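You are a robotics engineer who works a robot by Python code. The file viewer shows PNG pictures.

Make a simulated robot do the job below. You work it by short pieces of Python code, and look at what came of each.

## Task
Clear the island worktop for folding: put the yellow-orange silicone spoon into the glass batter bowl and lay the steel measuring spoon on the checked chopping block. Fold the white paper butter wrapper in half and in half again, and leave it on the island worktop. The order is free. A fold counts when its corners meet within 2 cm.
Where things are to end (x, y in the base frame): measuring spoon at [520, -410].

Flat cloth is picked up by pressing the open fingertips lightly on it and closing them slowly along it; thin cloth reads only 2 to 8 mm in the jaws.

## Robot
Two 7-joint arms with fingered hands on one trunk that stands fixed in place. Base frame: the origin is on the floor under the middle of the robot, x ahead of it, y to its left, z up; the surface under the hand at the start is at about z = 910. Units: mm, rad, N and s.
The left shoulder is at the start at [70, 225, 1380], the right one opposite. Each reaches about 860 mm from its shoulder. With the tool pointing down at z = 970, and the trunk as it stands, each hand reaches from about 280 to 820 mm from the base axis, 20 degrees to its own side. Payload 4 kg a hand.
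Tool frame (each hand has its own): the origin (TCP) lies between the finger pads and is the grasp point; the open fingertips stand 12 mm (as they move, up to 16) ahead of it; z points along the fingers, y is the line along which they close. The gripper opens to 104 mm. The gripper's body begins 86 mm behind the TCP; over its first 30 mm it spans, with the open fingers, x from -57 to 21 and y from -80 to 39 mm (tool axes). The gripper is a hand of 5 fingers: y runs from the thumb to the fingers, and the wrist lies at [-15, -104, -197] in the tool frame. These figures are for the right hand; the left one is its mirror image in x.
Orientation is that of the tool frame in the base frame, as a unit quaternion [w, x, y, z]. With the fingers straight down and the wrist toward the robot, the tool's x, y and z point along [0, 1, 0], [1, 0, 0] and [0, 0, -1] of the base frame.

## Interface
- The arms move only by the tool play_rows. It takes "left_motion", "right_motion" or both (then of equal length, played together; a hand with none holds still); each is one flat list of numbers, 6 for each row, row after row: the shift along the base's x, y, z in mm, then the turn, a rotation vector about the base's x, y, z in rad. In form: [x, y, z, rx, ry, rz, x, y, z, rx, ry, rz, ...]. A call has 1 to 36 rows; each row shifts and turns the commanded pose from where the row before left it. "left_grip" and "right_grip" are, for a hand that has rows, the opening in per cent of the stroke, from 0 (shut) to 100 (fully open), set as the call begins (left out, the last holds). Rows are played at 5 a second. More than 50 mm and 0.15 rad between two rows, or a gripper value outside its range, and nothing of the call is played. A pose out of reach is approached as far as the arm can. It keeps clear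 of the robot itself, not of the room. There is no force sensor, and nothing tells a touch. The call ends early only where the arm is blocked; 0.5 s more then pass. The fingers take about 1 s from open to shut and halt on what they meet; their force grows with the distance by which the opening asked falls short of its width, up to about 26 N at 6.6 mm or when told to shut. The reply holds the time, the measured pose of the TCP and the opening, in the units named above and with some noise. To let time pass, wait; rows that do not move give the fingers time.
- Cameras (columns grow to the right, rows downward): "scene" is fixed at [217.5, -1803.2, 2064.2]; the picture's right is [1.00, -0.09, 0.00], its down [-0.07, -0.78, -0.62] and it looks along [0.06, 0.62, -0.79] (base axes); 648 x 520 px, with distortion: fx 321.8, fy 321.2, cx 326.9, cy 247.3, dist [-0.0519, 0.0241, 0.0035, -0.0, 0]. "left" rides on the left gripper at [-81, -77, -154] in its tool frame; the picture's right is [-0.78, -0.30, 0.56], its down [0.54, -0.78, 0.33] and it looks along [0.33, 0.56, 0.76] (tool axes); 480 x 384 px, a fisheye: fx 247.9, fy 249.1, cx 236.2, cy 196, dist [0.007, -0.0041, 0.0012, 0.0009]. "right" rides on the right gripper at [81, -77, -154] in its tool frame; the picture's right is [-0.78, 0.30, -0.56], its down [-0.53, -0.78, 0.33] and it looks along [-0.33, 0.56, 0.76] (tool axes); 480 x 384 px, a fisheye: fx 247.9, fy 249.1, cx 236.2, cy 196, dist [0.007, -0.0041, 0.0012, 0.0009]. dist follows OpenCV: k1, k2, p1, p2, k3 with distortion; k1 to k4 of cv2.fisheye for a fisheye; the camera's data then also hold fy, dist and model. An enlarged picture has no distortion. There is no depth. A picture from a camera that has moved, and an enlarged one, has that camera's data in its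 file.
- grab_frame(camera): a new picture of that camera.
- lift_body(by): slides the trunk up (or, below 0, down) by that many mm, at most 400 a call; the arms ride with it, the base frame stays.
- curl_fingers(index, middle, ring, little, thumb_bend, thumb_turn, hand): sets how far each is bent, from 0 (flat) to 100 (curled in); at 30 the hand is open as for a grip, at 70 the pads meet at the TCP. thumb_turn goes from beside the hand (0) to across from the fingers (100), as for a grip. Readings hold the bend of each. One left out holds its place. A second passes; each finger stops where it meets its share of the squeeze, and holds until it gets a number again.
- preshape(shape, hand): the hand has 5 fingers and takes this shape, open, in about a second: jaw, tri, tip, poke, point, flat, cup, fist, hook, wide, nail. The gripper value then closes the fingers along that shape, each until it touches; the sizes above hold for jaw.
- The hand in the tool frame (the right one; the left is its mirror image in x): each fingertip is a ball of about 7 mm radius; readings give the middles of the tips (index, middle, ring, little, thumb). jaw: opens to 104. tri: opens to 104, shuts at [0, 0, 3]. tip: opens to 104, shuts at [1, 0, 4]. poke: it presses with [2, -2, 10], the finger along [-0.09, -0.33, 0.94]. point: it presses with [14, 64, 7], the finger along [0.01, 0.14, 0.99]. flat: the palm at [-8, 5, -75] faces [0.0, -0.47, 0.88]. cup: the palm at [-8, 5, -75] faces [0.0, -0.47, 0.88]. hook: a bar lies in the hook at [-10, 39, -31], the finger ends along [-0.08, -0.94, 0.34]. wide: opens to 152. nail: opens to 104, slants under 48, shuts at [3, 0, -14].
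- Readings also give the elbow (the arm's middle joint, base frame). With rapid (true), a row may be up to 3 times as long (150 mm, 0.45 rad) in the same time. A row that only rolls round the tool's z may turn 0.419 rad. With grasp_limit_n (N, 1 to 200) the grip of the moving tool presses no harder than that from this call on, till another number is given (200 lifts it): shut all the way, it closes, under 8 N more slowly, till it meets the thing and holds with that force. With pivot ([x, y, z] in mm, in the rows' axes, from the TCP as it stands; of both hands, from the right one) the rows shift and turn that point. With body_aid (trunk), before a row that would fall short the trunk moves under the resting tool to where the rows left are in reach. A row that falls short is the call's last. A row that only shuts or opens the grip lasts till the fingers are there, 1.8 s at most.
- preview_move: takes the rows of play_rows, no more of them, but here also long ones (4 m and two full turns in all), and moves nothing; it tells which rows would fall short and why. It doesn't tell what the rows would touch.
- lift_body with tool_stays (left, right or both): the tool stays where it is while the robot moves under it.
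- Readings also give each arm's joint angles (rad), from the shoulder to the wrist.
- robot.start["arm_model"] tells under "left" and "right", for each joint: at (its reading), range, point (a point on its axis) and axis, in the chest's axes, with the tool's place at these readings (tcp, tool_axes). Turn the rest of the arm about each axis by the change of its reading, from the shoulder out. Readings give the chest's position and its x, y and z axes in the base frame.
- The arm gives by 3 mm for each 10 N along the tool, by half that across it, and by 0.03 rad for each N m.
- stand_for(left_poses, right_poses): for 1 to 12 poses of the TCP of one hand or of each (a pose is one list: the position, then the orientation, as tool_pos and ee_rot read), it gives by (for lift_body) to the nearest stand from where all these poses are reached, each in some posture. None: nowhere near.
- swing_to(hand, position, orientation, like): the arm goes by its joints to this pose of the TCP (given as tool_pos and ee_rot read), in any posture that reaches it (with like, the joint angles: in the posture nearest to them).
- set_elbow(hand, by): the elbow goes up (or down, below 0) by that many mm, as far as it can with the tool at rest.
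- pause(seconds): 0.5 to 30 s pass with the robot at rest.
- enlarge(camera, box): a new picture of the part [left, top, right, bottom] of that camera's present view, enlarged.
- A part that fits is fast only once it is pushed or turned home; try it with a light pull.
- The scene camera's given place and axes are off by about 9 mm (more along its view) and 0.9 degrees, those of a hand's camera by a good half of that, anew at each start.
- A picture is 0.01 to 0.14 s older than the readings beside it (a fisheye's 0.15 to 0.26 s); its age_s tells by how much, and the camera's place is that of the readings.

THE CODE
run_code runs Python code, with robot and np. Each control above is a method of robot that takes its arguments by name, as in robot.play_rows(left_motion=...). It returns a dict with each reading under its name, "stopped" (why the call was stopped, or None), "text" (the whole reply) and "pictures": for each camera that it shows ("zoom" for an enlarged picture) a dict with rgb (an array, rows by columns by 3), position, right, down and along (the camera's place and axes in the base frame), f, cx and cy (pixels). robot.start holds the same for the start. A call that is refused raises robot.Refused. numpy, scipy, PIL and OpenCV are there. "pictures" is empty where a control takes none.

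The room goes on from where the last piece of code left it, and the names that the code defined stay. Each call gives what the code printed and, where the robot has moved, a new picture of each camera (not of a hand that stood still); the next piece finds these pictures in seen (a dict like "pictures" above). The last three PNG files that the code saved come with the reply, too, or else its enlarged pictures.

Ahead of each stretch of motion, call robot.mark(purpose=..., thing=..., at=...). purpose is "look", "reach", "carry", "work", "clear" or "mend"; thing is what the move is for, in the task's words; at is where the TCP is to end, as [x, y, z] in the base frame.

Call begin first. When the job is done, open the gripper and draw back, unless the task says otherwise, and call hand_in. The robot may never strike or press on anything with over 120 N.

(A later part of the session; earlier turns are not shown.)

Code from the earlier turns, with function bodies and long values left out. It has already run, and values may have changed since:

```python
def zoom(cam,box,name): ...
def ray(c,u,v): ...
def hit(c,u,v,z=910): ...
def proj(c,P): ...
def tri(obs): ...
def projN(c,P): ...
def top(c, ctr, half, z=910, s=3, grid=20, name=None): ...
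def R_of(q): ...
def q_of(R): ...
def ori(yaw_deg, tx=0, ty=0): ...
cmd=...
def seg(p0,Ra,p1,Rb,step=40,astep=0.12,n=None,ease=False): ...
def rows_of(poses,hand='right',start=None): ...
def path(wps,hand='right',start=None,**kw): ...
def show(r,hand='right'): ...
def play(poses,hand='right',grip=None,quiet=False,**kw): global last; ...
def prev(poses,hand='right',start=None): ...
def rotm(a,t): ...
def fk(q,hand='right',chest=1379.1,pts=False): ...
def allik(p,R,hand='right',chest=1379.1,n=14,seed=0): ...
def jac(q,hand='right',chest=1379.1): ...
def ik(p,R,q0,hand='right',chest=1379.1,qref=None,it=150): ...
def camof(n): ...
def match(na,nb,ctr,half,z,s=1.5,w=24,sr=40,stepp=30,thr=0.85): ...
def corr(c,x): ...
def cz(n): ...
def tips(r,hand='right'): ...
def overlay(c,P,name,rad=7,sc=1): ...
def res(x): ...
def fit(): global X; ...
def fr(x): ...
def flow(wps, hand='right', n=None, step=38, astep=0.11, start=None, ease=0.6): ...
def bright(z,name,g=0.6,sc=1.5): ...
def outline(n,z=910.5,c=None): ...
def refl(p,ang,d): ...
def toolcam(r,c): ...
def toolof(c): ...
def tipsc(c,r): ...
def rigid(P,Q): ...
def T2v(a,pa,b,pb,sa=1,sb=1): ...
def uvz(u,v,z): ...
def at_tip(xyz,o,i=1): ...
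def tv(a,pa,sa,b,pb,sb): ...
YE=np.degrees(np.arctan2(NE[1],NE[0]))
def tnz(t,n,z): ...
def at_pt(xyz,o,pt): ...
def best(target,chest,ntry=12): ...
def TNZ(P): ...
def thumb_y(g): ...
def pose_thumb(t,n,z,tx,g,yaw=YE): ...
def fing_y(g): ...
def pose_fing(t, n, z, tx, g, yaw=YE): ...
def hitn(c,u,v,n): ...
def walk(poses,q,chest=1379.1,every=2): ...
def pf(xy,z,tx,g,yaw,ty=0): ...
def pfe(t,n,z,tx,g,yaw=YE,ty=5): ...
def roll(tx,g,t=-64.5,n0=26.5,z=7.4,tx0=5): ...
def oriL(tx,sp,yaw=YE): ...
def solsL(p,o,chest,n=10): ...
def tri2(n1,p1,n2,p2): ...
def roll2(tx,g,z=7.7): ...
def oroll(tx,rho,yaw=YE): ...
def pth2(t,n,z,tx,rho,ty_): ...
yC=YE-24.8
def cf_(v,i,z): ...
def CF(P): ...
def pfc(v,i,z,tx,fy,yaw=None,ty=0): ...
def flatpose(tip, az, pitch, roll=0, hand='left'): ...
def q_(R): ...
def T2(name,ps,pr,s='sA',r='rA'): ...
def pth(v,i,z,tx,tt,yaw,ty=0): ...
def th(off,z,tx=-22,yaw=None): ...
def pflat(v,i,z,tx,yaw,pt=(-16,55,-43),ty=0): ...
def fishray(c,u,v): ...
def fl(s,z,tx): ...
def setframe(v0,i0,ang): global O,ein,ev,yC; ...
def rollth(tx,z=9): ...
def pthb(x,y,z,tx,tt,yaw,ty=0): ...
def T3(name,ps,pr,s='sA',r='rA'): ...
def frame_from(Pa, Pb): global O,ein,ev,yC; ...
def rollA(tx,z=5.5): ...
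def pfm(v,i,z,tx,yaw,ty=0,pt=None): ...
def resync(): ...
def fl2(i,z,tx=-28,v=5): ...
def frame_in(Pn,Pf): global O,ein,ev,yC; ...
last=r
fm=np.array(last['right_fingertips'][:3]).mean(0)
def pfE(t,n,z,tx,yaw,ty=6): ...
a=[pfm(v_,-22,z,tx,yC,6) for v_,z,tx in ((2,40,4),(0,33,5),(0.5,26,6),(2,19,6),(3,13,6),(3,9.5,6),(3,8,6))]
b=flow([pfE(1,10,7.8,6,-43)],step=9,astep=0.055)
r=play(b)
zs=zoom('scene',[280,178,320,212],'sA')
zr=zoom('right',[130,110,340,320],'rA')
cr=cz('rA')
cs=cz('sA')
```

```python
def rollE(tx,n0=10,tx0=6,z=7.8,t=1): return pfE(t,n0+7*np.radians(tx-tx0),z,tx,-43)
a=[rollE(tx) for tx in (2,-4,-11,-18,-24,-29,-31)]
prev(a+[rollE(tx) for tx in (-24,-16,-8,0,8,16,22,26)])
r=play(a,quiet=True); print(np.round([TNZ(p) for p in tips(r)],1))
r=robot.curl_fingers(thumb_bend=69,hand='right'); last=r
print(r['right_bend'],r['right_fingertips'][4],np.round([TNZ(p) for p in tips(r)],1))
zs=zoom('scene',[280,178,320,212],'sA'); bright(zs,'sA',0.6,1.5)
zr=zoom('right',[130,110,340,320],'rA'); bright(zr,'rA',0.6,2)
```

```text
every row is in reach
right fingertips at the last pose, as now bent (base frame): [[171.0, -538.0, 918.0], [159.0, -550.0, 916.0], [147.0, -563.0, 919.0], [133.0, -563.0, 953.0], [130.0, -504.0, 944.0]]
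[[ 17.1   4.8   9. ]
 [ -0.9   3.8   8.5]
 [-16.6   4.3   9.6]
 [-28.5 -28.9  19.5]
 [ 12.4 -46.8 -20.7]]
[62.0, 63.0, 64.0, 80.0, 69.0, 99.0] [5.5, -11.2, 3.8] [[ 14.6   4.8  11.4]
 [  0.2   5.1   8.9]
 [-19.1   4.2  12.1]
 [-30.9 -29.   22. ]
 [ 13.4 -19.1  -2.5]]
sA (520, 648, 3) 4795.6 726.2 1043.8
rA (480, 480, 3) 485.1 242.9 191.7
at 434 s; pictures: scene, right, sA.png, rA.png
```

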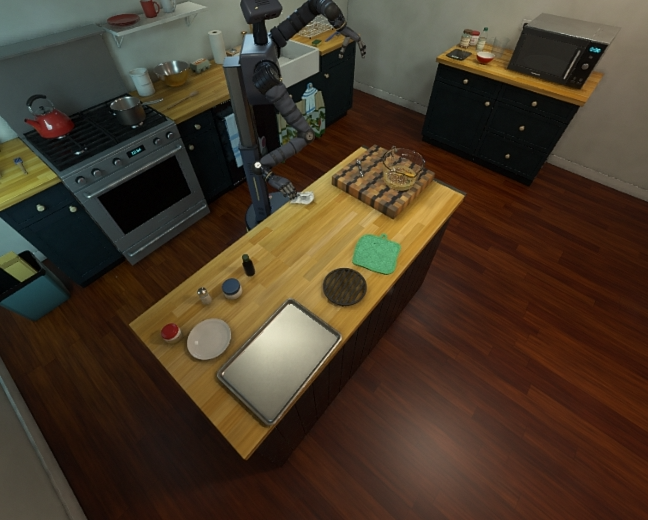

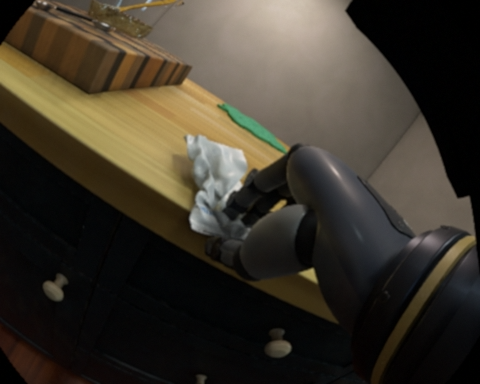

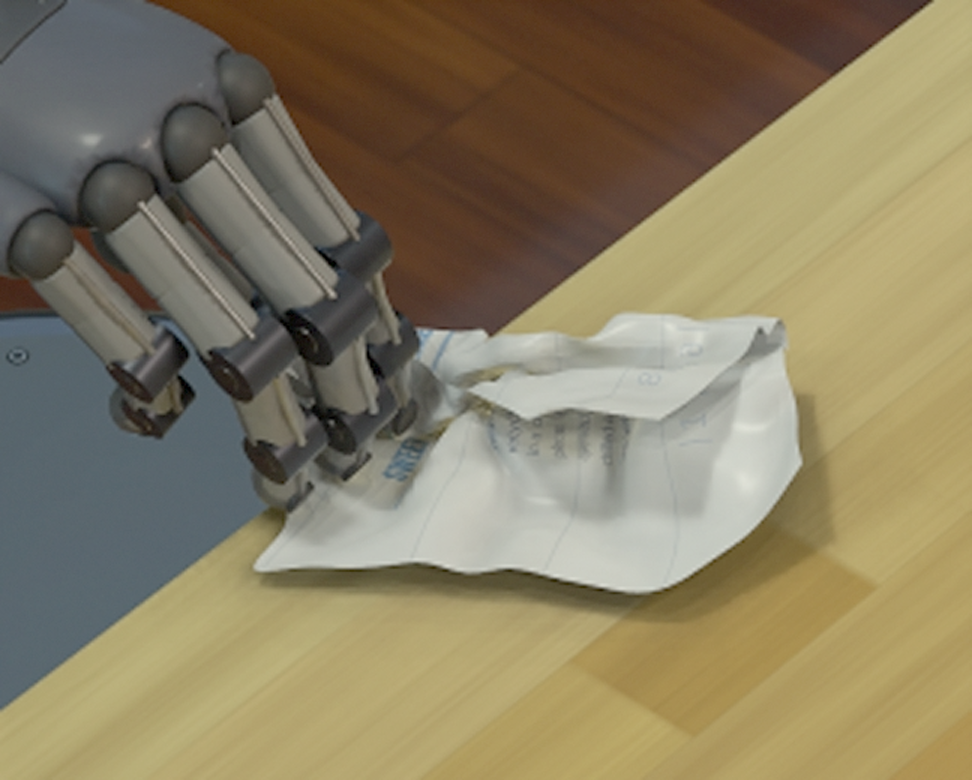

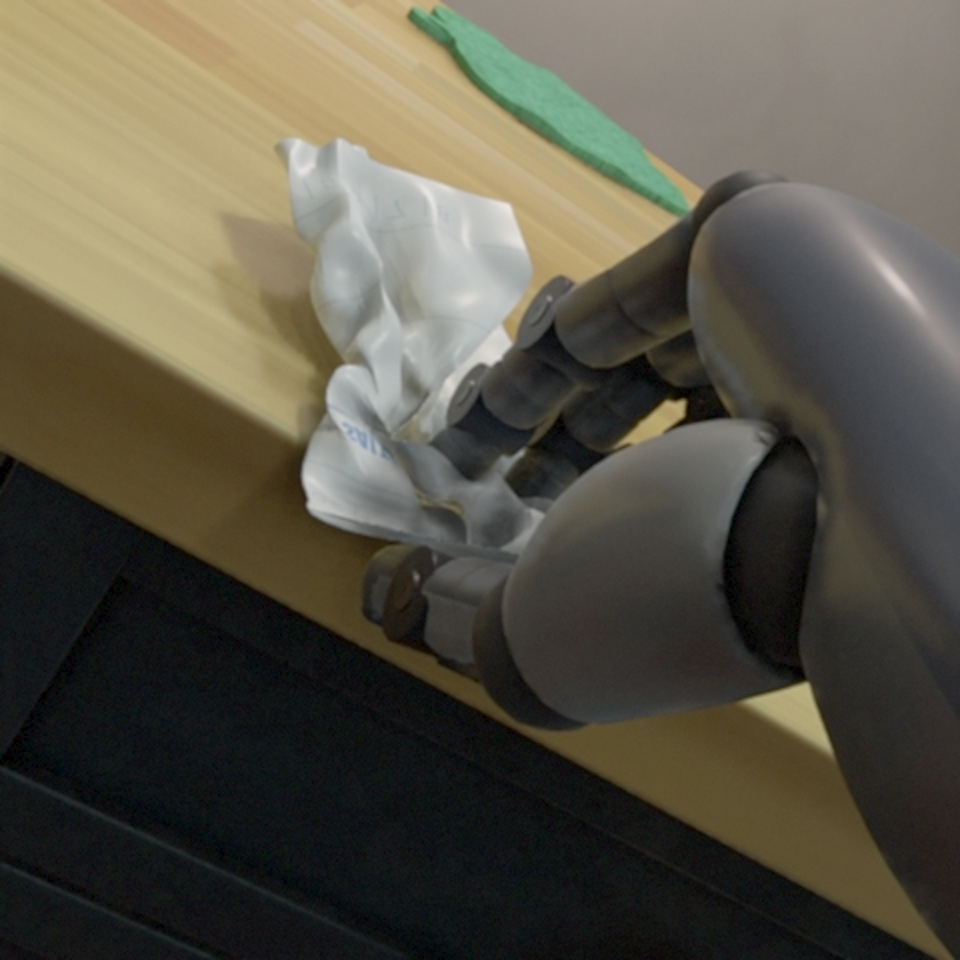

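```python
for n_,a_,b_ in [('apex',(783,325),(278,148)),('F',(660,420),(510,204)),('E',(525,418),(530,285)),('I',(800,463),(365,150))]:
    T3(n_,a_,b_)
cr=cz('rA'); cs=cz('sA')
for nm,px,hs in [('rv',(308,510),(3,10,18)),('end',(420,542),(5,12,18)),('end2',(515,560),(8,16,24))]:
    print(nm,[np.round(TNZ(hit(cr,px[0]/2,px[1]/2,909.5+h))) for h in hs])
for nm,px,hs in [('L',(254,570),(2,8)),('J',(655,592),(8,16)),('I',(800,463),(15,25))]:
    print(nm,[np.round(TNZ(hit(cs,px[0]/1.5,px[1]/1.5,909.5+h))) for h in hs])
print(np.round(np.array(last['right_tool_pos'])-cmd['right'][0],1))
zr=zoom('right',[180,190,280,290],'rB'); bright(zr,'rB',0.5,2)
zs=zoom('scene',[284,186,304,206],'sB'); bright(zs,'sB',0.5,1.5)
```

```text
apex [ 258. -533.   25.] tnz [83. 70. 25.] 0.1
F [ 228. -583.   43.] tnz [26. 84. 43.] 0.4
E [ 198. -571.   36.] tnz [14. 54. 36.] 0.7
I [ 264. -572.   24.] tnz [ 60. 101.  24.] 6.8
rv [array([ 38., -24.,   3.]), array([ 40., -34.,  10.]), array([ 41., -45.,  18.])]
end [array([ 17., -18.,   5.]), array([ 20., -28.,  12.]), array([ 22., -37.,  18.])]
end2 [array([ -3., -11.,   8.]), array([  2., -24.,  16.]), array([  8., -37.,  24.])]
L [array([-38.,  14.,   2.]), array([-43.,  19.,   8.])]
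J [array([11., 94.,  8.]), array([  5., 100.,  16.])]
I [array([58., 96., 15.]), array([ 50., 104.,  25.])]
[-2.4 -1.9  3.3]
rB (480, 480, 3) 1117.8 270.3 28.0
sB (520, 648, 3) 4795.6 815.4 1029.0
at 434 s; pictures: rB.png, sB.png
```

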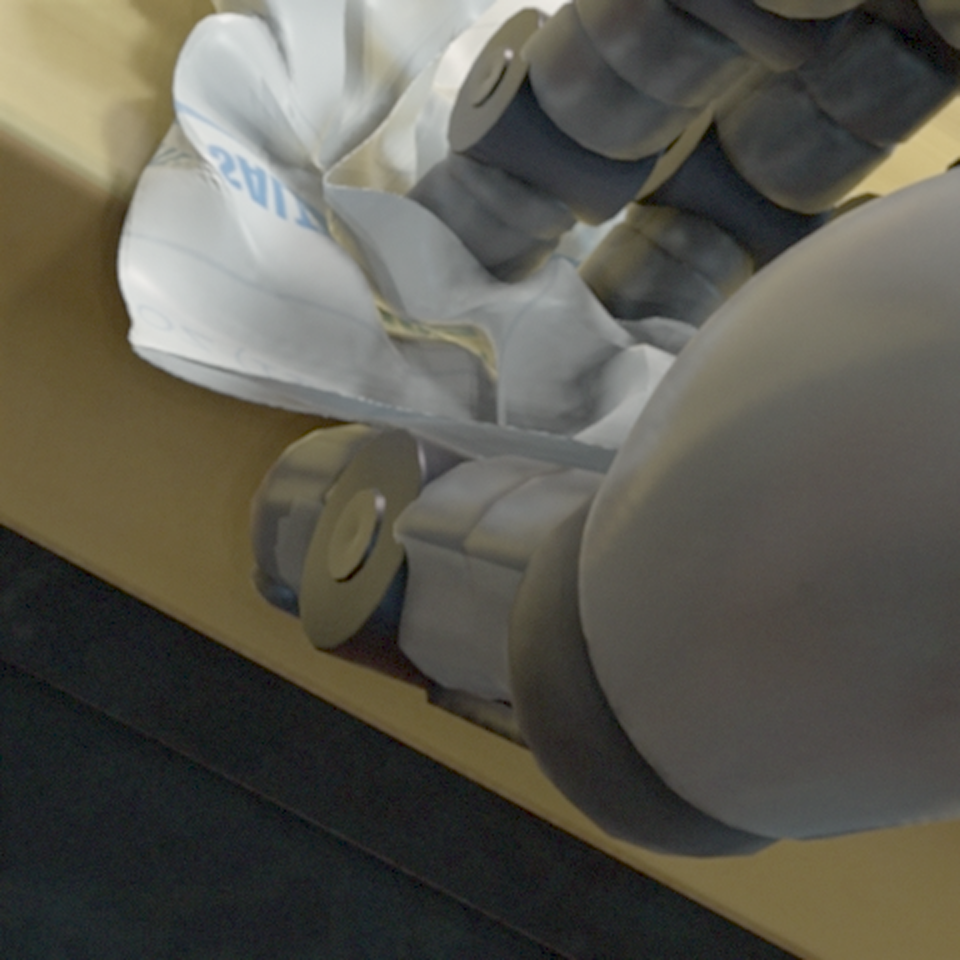

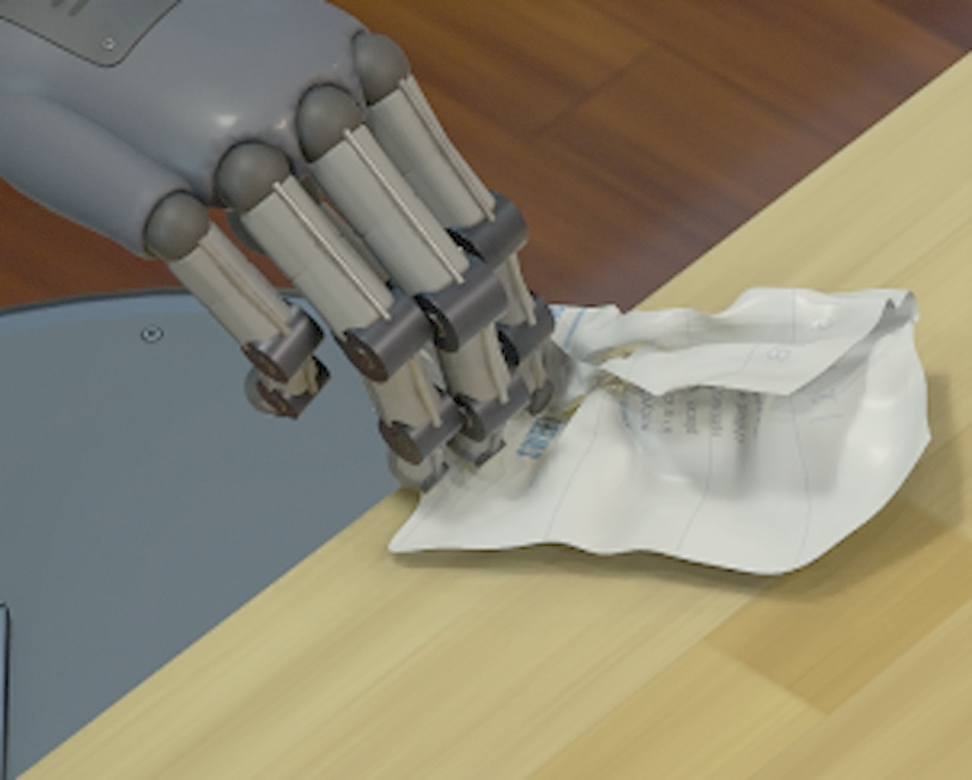

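```python
r=play([rollE(tx,z=7.3) for tx in (-28,-22,-16)],quiet=True)
r=robot.curl_fingers(thumb_bend=73,hand='right'); last=r
print(r['right_bend'],r['right_fingertips'][4],np.round([TNZ(p) for p in tips(r)],1))
r=play([rollE(tx,z=z_) for tx,z_ in ((-11,7.3),(-4,7.3),(3,7.4),(10,7.6),(17,7.9),(22,8.1),(25,8.2))])
print(r['right_fingertips'],np.round([TNZ(p) for p in tips(r)],1))
zs=zoom('scene',[280,178,320,212],'sA'); bright(zs,'sA',0.6,1.5)
zr=zoom('right',[130,100,340,310],'rA'); bright(zr,'rA',0.6,2)
```

```text
[62.0, 65.0, 64.0, 80.0, 73.0, 99.0] [7.0, -4.3, 2.0] [[ 15.5   6.3   8.5]
 [ -2.5   6.1   8.9]
 [-18.2   5.9   9.7]
 [-29.8 -23.6  28. ]
 [ 15.8 -14.4   5.2]]
t 439.2 stopped None pos [ 156.3 -532.7  929. ] err [-0.88  0.51  1.08] rot err(deg) [-0.17 -0.04  0.22] w 5.8
 bend [62.0, 63.0, 64.0, 80.0, 72.0, 99.0] joints [0.642, 0.094, 1.874, 1.913, -0.414, -1.761, -1.232] elbow [264.4, -275.1, 1112.6] chest [0.4, -0.2, 1379.7]
 tips [[170.1, -537.4, 918.6], [158.6, -546.4, 916.9], [146.8, -561.7, 920.7], [132.0, -562.0, 954.2], [157.9, -524.4, 929.7]]
[[5.5, 16.5, 4.4], [-9.1, 15.1, 5.4], [-27.8, 15.0, -0.7], [-35.4, -8.7, -27.5], [7.0, -4.3, 2.0]] [[ 17.3  11.1   9.1]
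 [  2.8   9.4   7.4]
 [-16.3  11.9  11.2]
 [-27.1   1.7  44.7]
 [ 17.8  -6.7  20.2]]
sA (520, 648, 3) 4795.6 726.2 1043.8
rA (480, 480, 3) 492.6 242.9 216.7
at 439 s; pictures: scene, right, sA.png, rA.png
```

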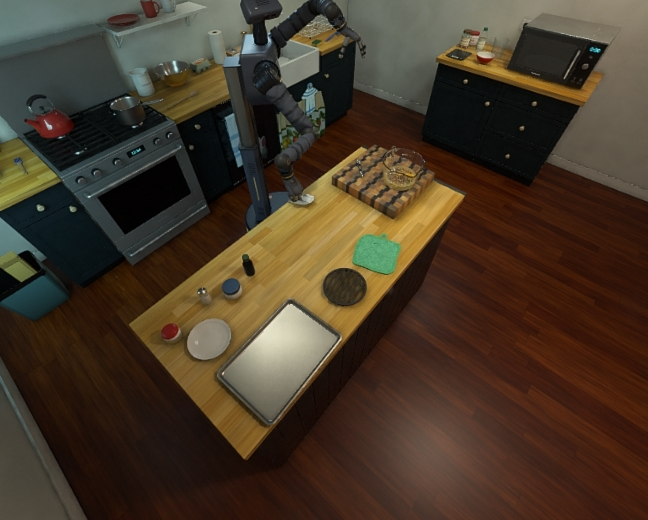

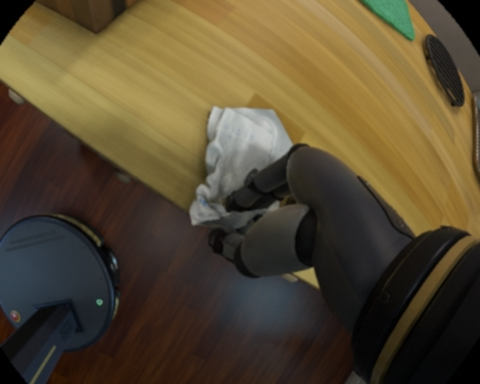

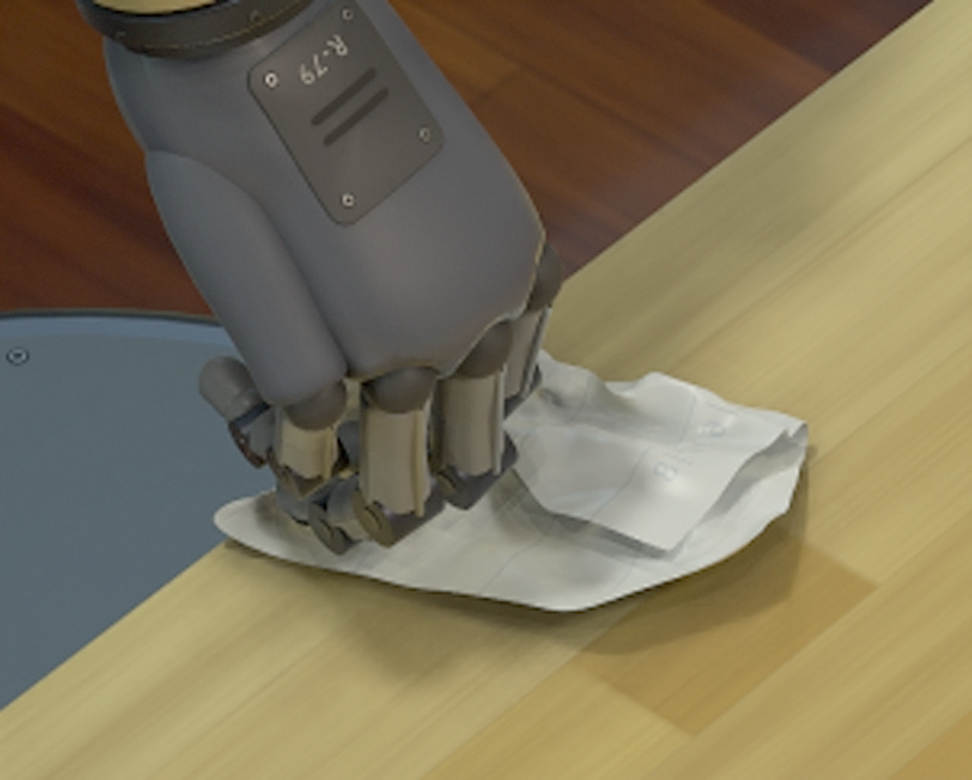

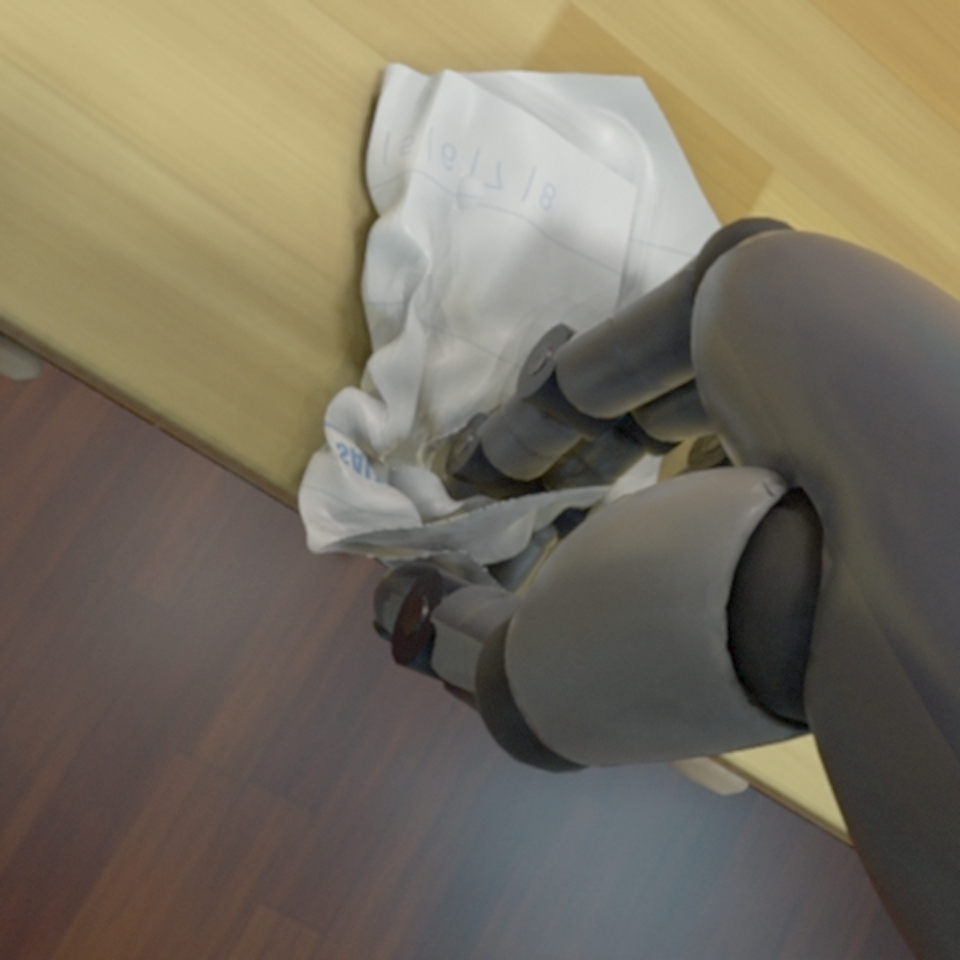

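```python
zr=zoom('right',[185,180,285,280],'rB'); bright(zr,'rB',0.5,2)
for n_,a_,b_ in [('apex',(806,425),(390,65)),('F',(667,552),(637,185)),('I',(783,518),(640,78))]:
    T3(n_,a_,b_)
```

```text
rB (480, 480, 3) 1130.1 245.7 75.7
apex [ 262. -549.    8.] tnz [74. 84.  8.] 0.2
F [ 228. -595.   14.] tnz [18. 93. 14.] 0.7
I [ 251. -596.   22.] tnz [ 34. 110.  22.] 2.7
at 439 s; pictures: rB.png
```

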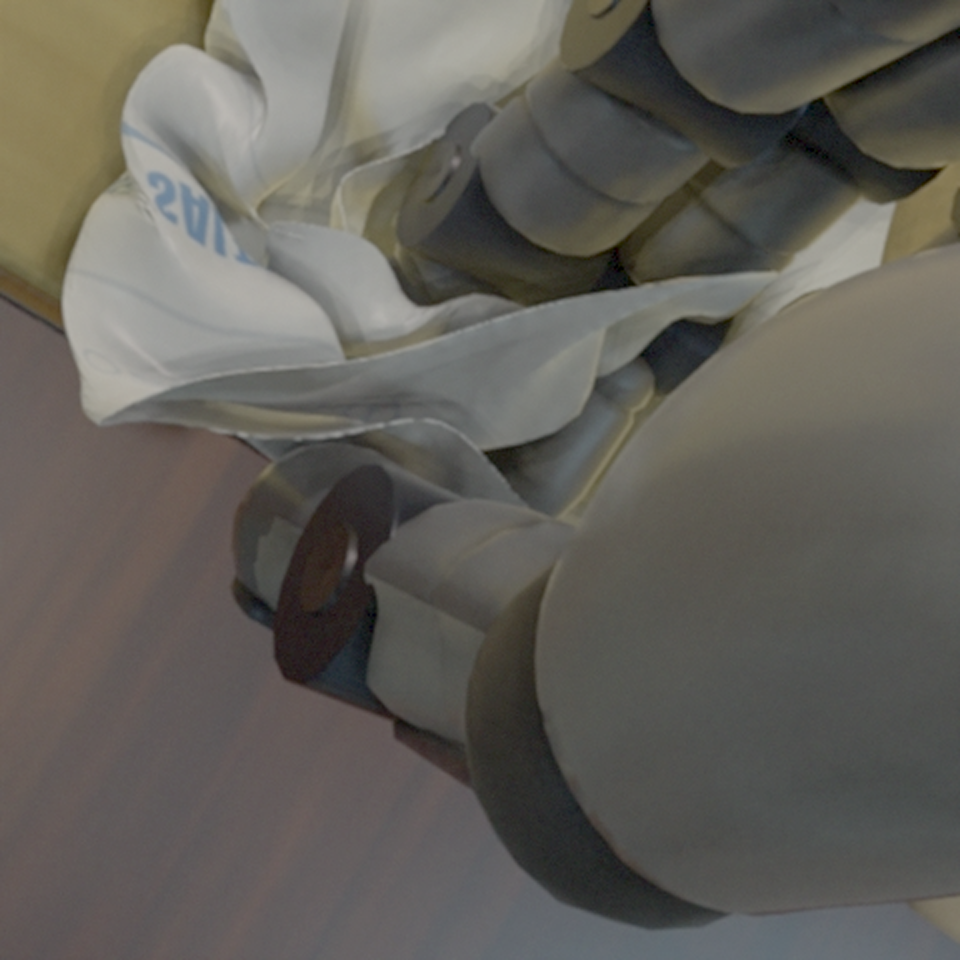

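```python
r=robot.curl_fingers(thumb_bend=36,hand='right'); last=r
a=[rollE(22,z=9),pfE(2,15,15,18,-42),pfE(5,20,27,13,-39),pfE(8,25,41,9,-35),pfE(10,28,52,6,-31),pfE(11,29,57,5,-29)]
robot.mark(purpose='reach',thing='white paper butter wrapper',at=[float(x) for x in a[-1][0]])
r=play(a)
print(r['right_fingertips'],np.round([TNZ(p) for p in tips(r)],1))
zs=zoom('scene',[280,178,320,212],'sA'); bright(zs,'sA',0.6,1.5)
zr=zoom('right',[120,150,320,350],'rA'); bright(zr,'rA',0.6,2)
```

```text
t 441.6 stopped None pos [ 169.4 -538.4  973.1] err [-0.3  -0.68  1.42] rot err(deg) [-0.08 -0.34  0.18] w 54.2
 bend [62.0, 62.0, 64.0, 80.0, 35.0, 98.0] joints [0.616, 0.113, 1.958, 2.056, -0.042, -1.963, -1.496] elbow [250.5, -281.9, 1108.6] chest [0.3, -0.4, 1379.7]
 tips [[186.6, -540.6, 968.5], [177.8, -552.6, 964.9], [169.0, -569.8, 969.6], [145.1, -568.5, 997.3], [124.7, -512.4, 974.3]]
[[6.0, 16.4, 3.9], [-9.1, 14.8, 6.1], [-27.8, 15.0, -0.7], [-35.4, -8.7, -27.5], [0.9, -51.6, 3.1]] [[ 26.8  24.9  59. ]
 [ 12.1  27.3  55.4]
 [ -6.3  33.3  60.1]
 [-22.3  15.6  87.8]
 [  2.7 -38.6  64.8]]
sA (520, 648, 3) 4795.6 726.2 1043.8
rA (480, 480, 3) 481.8 283.9 100.9
at 442 s; pictures: scene, right, sA.png, rA.png
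```

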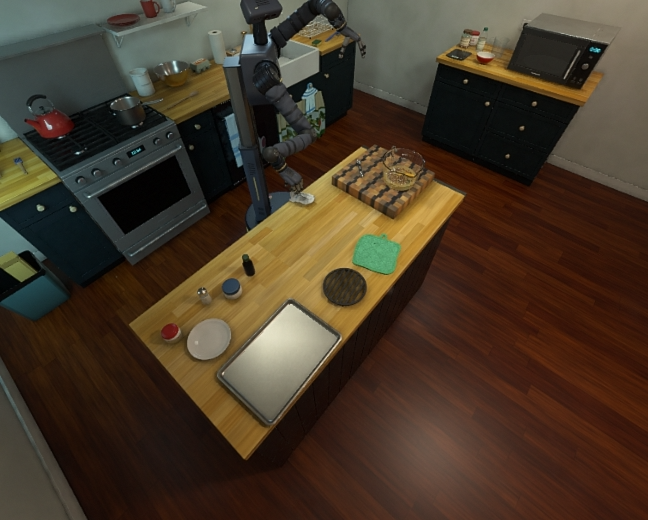

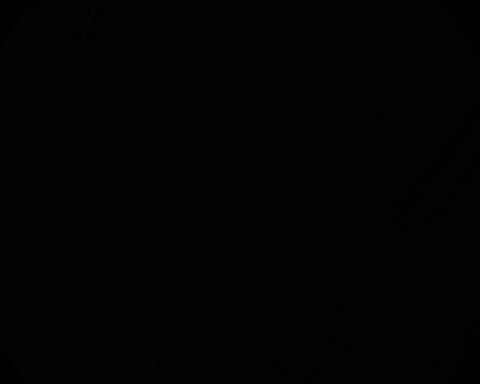

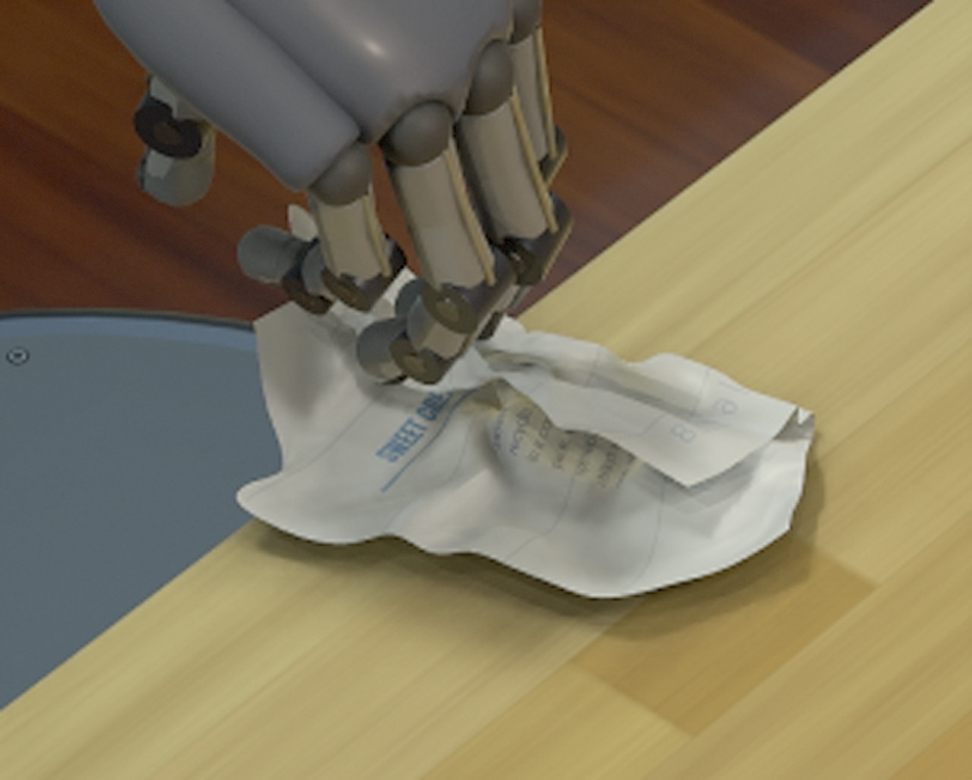

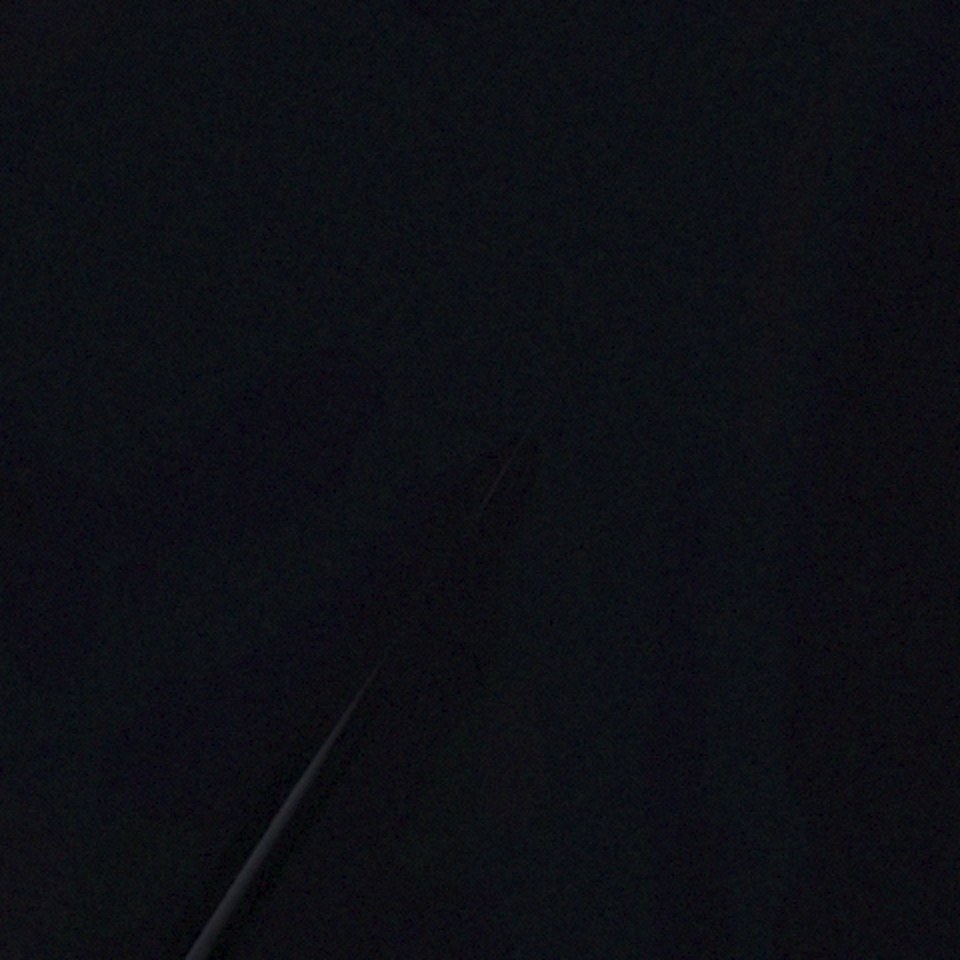

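```python
r=robot.set_elbow(hand='right',by=170); last=r
print(r['right_joint angles'],r['right_elbow'],np.round(np.array(r['right_tool_pos'])-cmd['right'][0],1))
zs=zoom('scene',[280,178,320,212],'sA'); bright(zs,'sA',0.6,1.5)
zr=zoom('right',[120,150,320,350],'rA'); bright(zr,'rA',0.6,2)
```

```text
[1.246, 0.487, 2.264, 2.054, -0.661, -1.689, -2.22] [332.7, -389.8, 1279.8] [-0.1 -0.4  1. ]
sA (520, 648, 3) 4795.6 726.2 1043.8
rA (480, 480, 3) 481.8 283.9 100.9
at 443 s; pictures: scene, sA.png, rA.png
```

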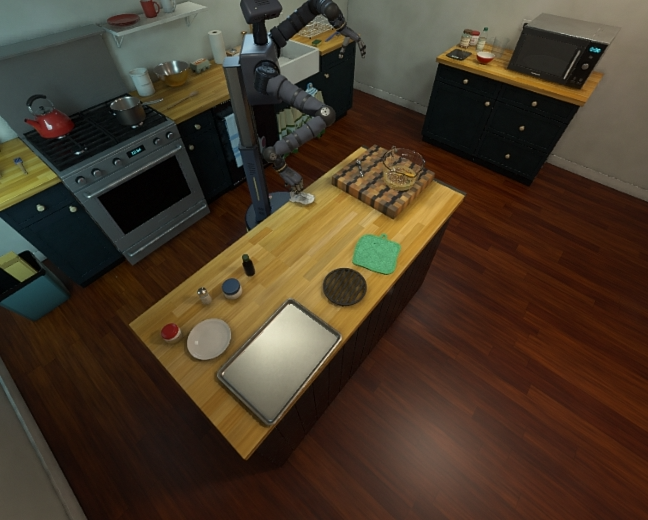

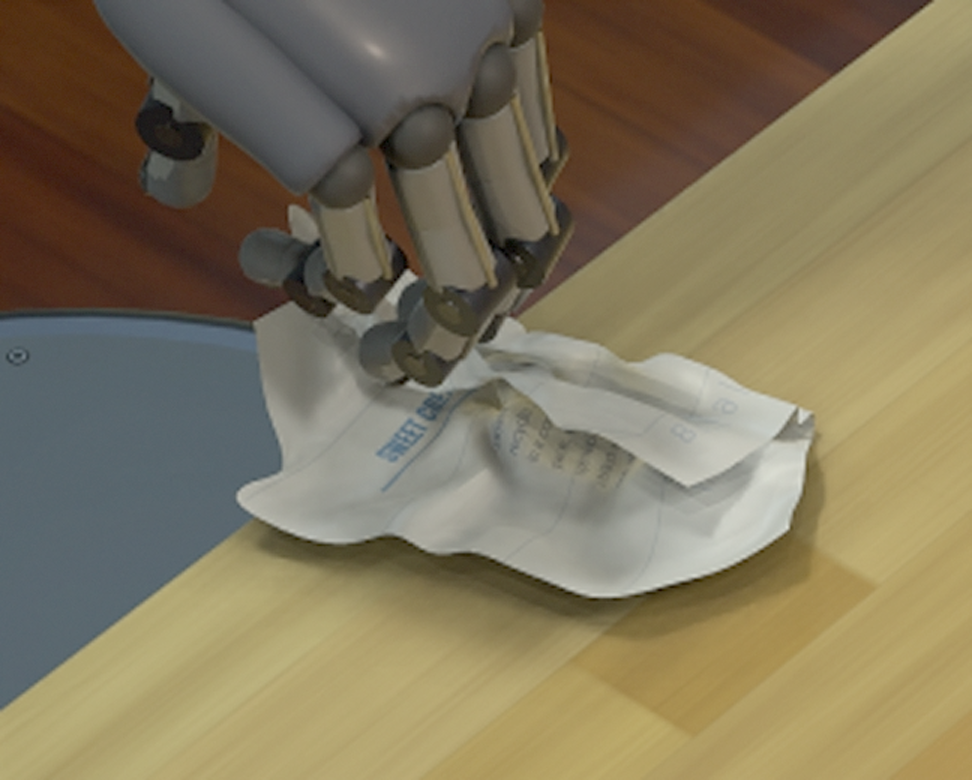

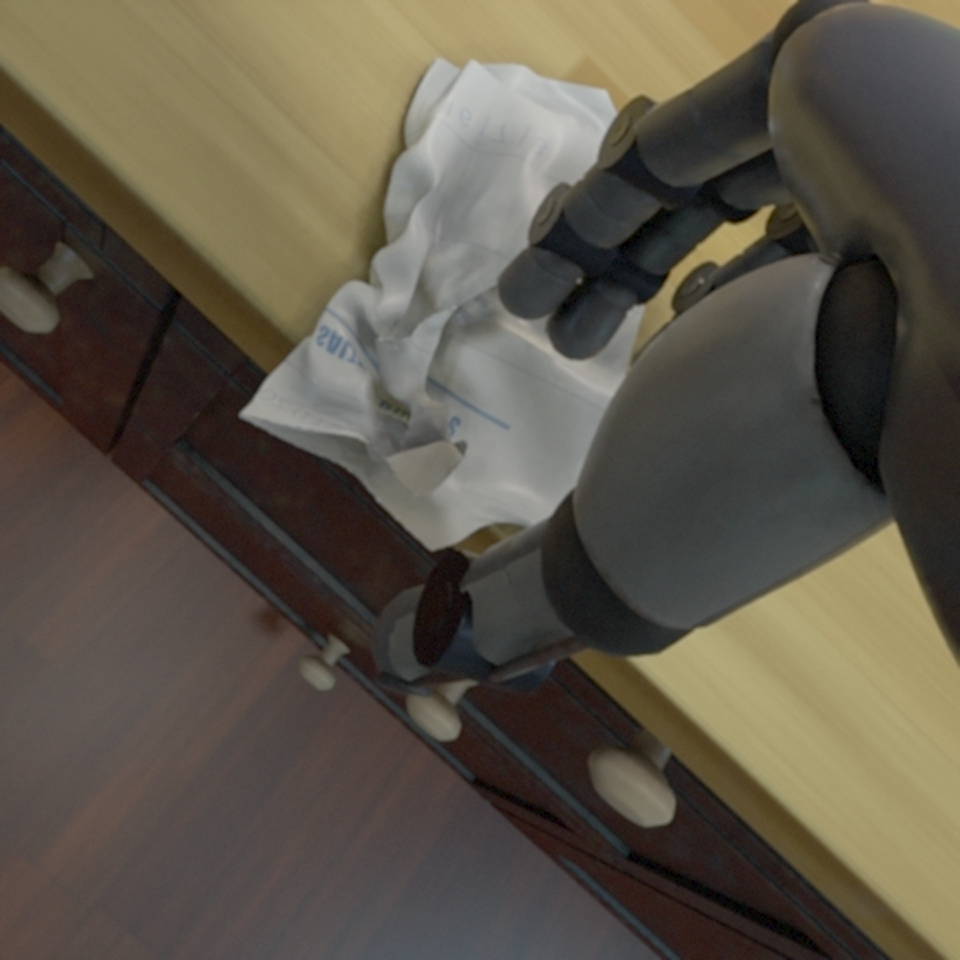

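```python
PP={}
for n_,a_,b_ in [('N',(254,324),(433,549)),('A',(293,206),(425,495)),('A2',(293,206),(462,460)),('apex',(815,414),(440,59)),('I',(789,528),(607,91))]:
    PP[n_]=T3(n_,a_,b_)
cr=cz('rA'); cs=cz('sA')
for nm,px,hs in [('rv',(238,415),(5,12,20)),('kink',(365,283),(5,12))]:
    print(nm,[np.round(TNZ(hit(cr,px[0]/2,px[1]/2,909.5+h))) for h in hs])
for nm,px,hs in [('F',(686,485),(22,30)),('L',(238,497),(3,10)),('J',(600,598),(6,12))]:
    print(nm,[np.round(TNZ(hit(cs,px[0]/1.5,px[1]/1.5,909.5+h))) for h in hs])
zr=zoom('right',[160,200,250,290],'rB'); bright(zr,'rB',0.55,2)
```

```text
N [ 137. -528.   31.] tnz [  0. -19.  31.] 0.4
A [ 148. -518.   57.] tnz [ 15. -18.  57.] 0.4
A2 [ 150. -524.   62.] tnz [ 13. -12.  62.] 2.2
apex [ 264. -546.    8.] tnz [78. 83.  8.] 0.0
I [ 255. -593.   17.] tnz [ 39. 110.  17.] 0.0
rv [array([ 49., -21.,   5.]), array([ 49., -22.,  12.]), array([ 49., -23.,  20.])]
kink [array([49., 22.,  5.]), array([49., 20., 12.])]
F [array([31., 87., 22.]), array([25., 93., 30.])]
L [array([-24.,  -5.,   3.]), array([-29.,   1.,  10.])]
J [array([ 3., 84.,  6.]), array([-2., 89., 12.])]
rB (480, 480, 3) 1219.8 407.7 -19.9
at 443 s; pictures: rB.png
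```

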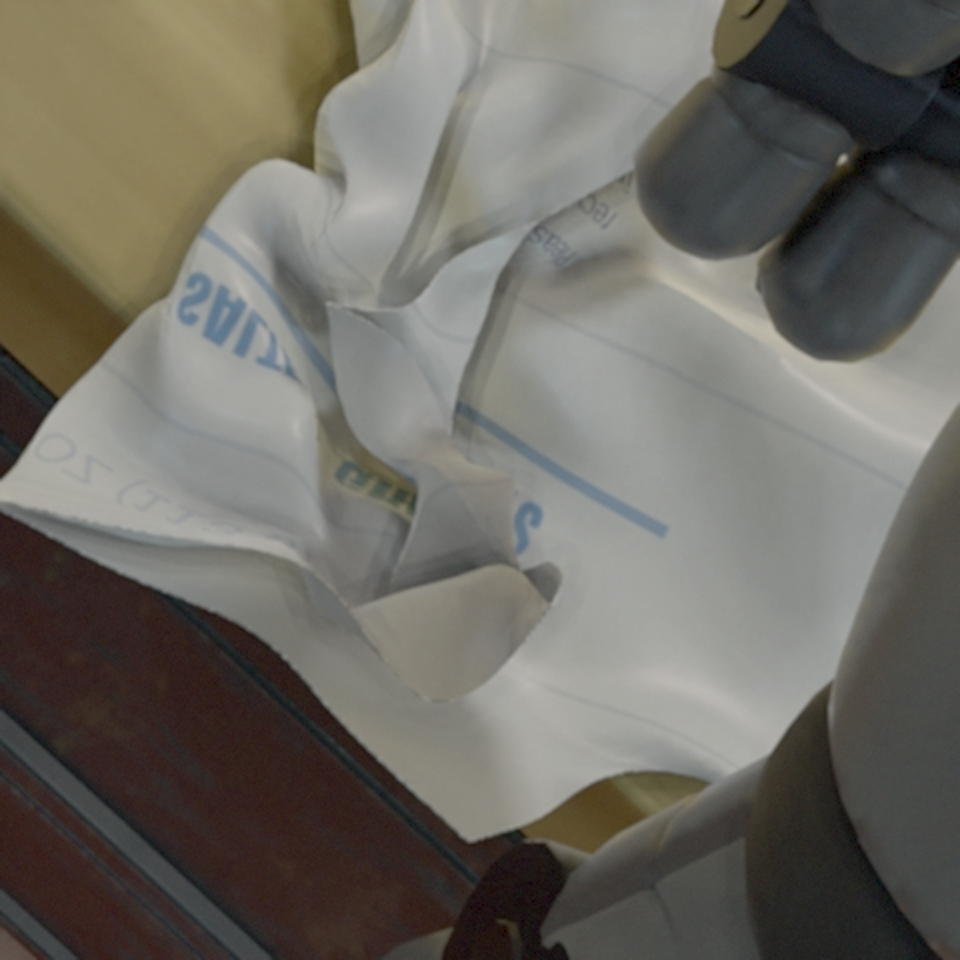

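```python
O=np.array([15.9,31.8]); an=np.radians(14.5); ein=np.array([np.sin(an),np.cos(an)]); ev=np.array([ein[1],-ein[0]]); yC=YE+14.5
r=robot.curl_fingers(index=55,middle=55,ring=54,little=60,thumb_bend=38,hand='right'); last=r
FT=np.array(r['right_fingertips'][:3]); fm=FT.mean(0); print(r['right_fingertips'])
def rollC(tx,z=7.0,w0=10,v0=7): return pfm(v0,w0+7*np.radians(tx),z,tx,yC,6)
a=flow([pfm(7,10,32,1,yC,6)],step=9,astep=0.06)+[pfm(7,10,z,tx,yC,6) for z,tx in ((24,0),(17,-1),(12,-2),(9,-3))]+[rollC(-4),rollC(-6)]
robot.mark(purpose='work',thing='white paper butter wrapper',at=[float(x) for x in a[-1][0]])
r=play(a)
print(r['right_fingertips'],np.round([CF(p) for p in tips(r)],1),np.round(TNZ(tips(r)[4])))
zs=zoom('scene',[280,178,320,212],'sA'); bright(zs,'sA',0.6,1.5)
zr=zoom('right',[130,110,330,320],'rA'); bright(zr,'rA',0.6,2)
```

```text
[[5.8, 25.9, 3.5], [-10.8, 25.7, 3.4], [-28.3, 28.1, -0.5], [-42.2, 19.6, -13.2], [2.1, -49.8, 3.4]]
t 447.2 stopped None pos [ 177.8 -527.2  920.1] err [0.05 1.68 3.11] rot err(deg) [-0.72 -0.5   0.27] w 60.7
 bend [55.0, 55.0, 54.0, 60.0, 39.0, 98.0] joints [1.124, 0.552, 2.546, 1.963, -0.414, -1.745, -2.379] elbow [308.9, -407.1, 1244.7] chest [-1.7, 0.5, 1378.7]
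 tips [[203.4, -535.1, 920.3], [194.9, -550.3, 918.1], [187.8, -565.8, 921.2], [174.1, -576.0, 930.6], [136.7, -500.3, 911.1]]
[[5.8, 25.9, 3.5], [-11.7, 26.0, 4.0], [-28.3, 28.1, -0.5], [-43.0, 22.6, -12.2], [2.1, -49.8, 3.4]] [[ 25.5   7.7  10.8]
 [  8.2   8.2   8.6]
 [ -8.8  10.   11.7]
 [-24.6   3.4  21.1]
 [ 21.4 -67.4   1.6]] [ 20. -39.   2.]
sA (520, 648, 3) 4795.6 726.2 1043.8
rA (480, 480, 3) 496.6 256.1 190.6
at 448 s; pictures: scene, right, sA.png, rA.png
```

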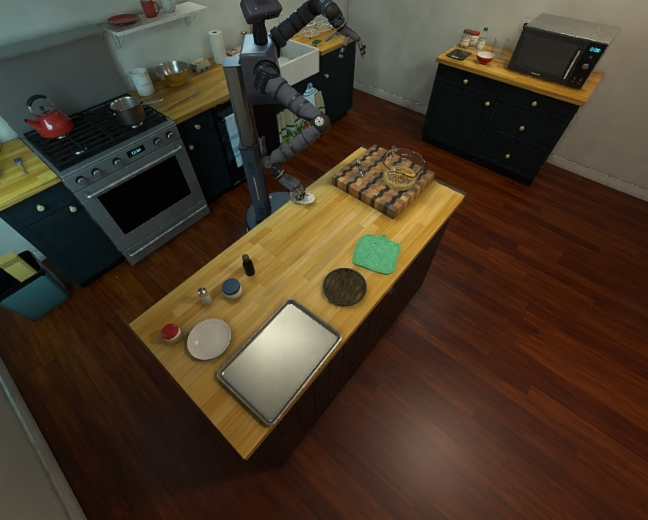

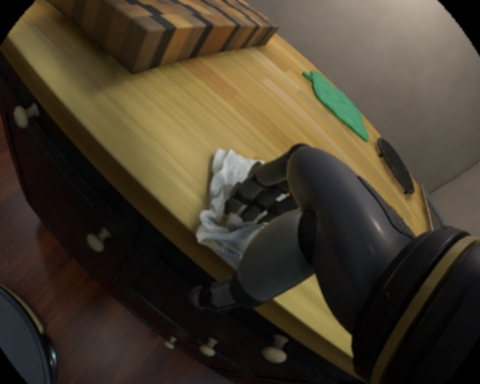

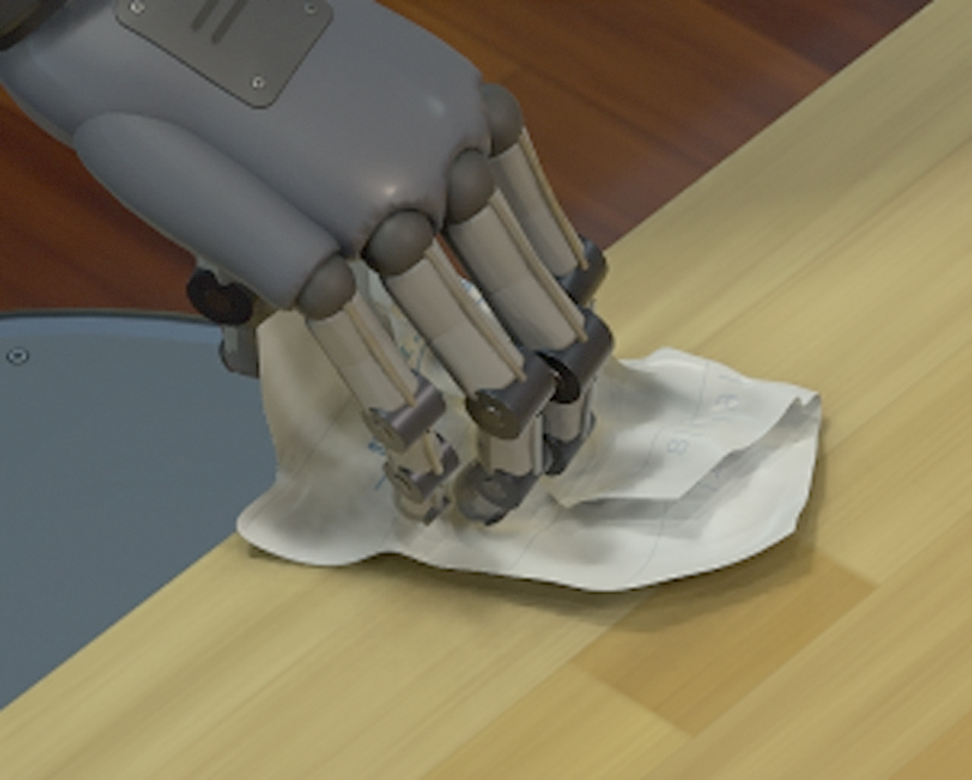

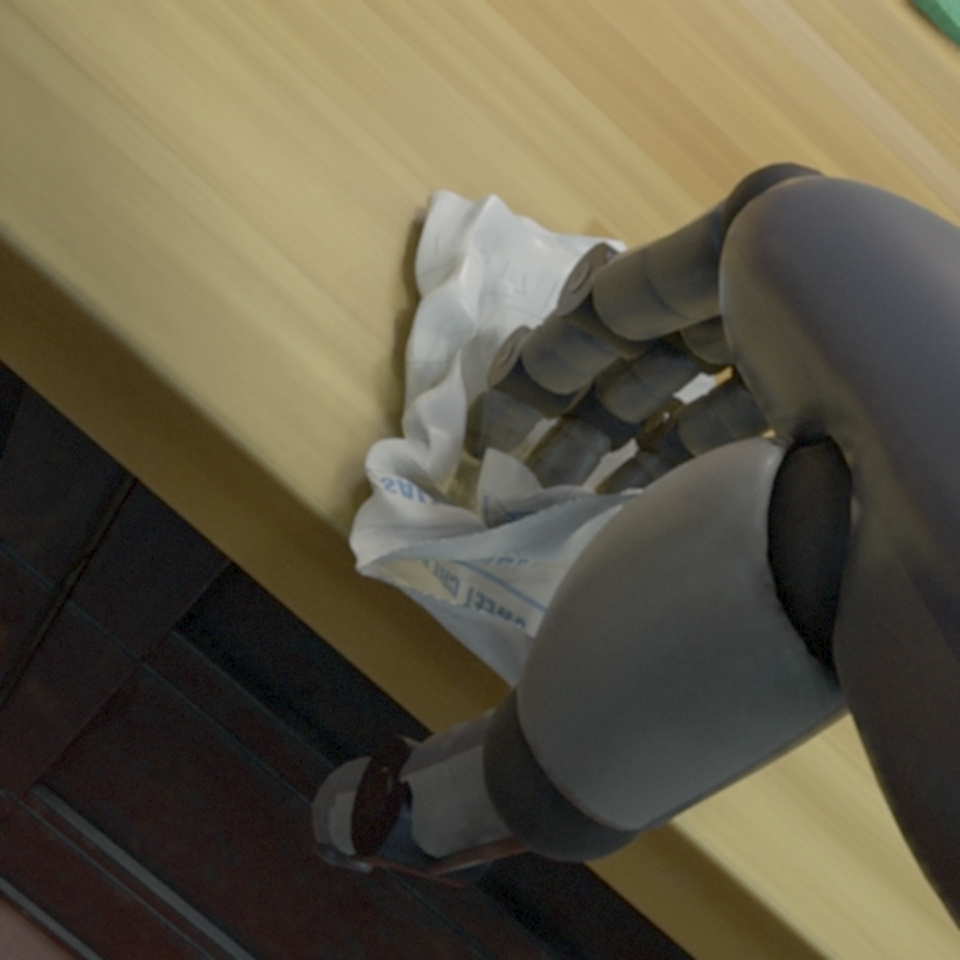

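```python
r=robot.curl_fingers(thumb_bend=63,hand='right'); last=r
print(r['right_bend'],r['right_fingertips'][4],np.round([CF(p) for p in tips(r)],1))
r=play([rollC(tx,z_) for tx,z_ in ((-3,7),(3,7),(10,7.2),(16,7.4),(21,7.6),(23,7.6))])
print(r['right_fingertips'],np.round([CF(p) for p in tips(r)],1))
zs=zoom('scene',[280,178,320,212],'sA'); bright(zs,'sA',0.6,1.5)
zr=zoom('right',[130,100,330,310],'rA'); bright(zr,'rA',0.6,2)
```

```text
[55.0, 55.0, 54.0, 60.0, 63.0, 98.0] [5.1, -18.3, 2.6] [[ 22.4   8.2  12. ]
 [  7.1   8.4  10.1]
 [-11.9  10.4  13. ]
 [-27.7   3.8  22.5]
 [ 21.4 -35.8   7.7]]
t 451.1 stopped None pos [ 183.9 -533.3  932.1] err [ 0.02 -0.78  1.6 ] rot err(deg) [-0.13 -0.34  0.08] w 29.1
 bend [55.0, 56.0, 54.0, 60.0, 63.0, 98.0] joints [1.265, 0.37, 2.227, 1.89, -0.885, -1.353, -1.93] elbow [354.0, -359.7, 1279.8] chest [0.6, 0.8, 1380.5]
 tips [[206.6, -539.6, 919.5], [197.2, -554.1, 917.4], [191.0, -570.3, 919.0], [181.9, -583.3, 930.4], [171.4, -519.7, 937.3]]
[[5.8, 25.9, 3.5], [-11.6, 26.0, 3.9], [-28.3, 28.1, -0.5], [-43.0, 22.6, -12.2], [5.1, -18.3, 2.6]] [[ 23.3  12.8  10. ]
 [  6.1  12.1   7.9]
 [-11.   15.1   9.5]
 [-26.8  13.9  20.9]
 [ 22.5 -27.6  27.8]]
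sA (520, 648, 3) 4795.6 726.2 1043.8
rA (480, 480, 3) 499.6 255.9 216.4
at 451 s; pictures: scene, right, sA.png, rA.png
```

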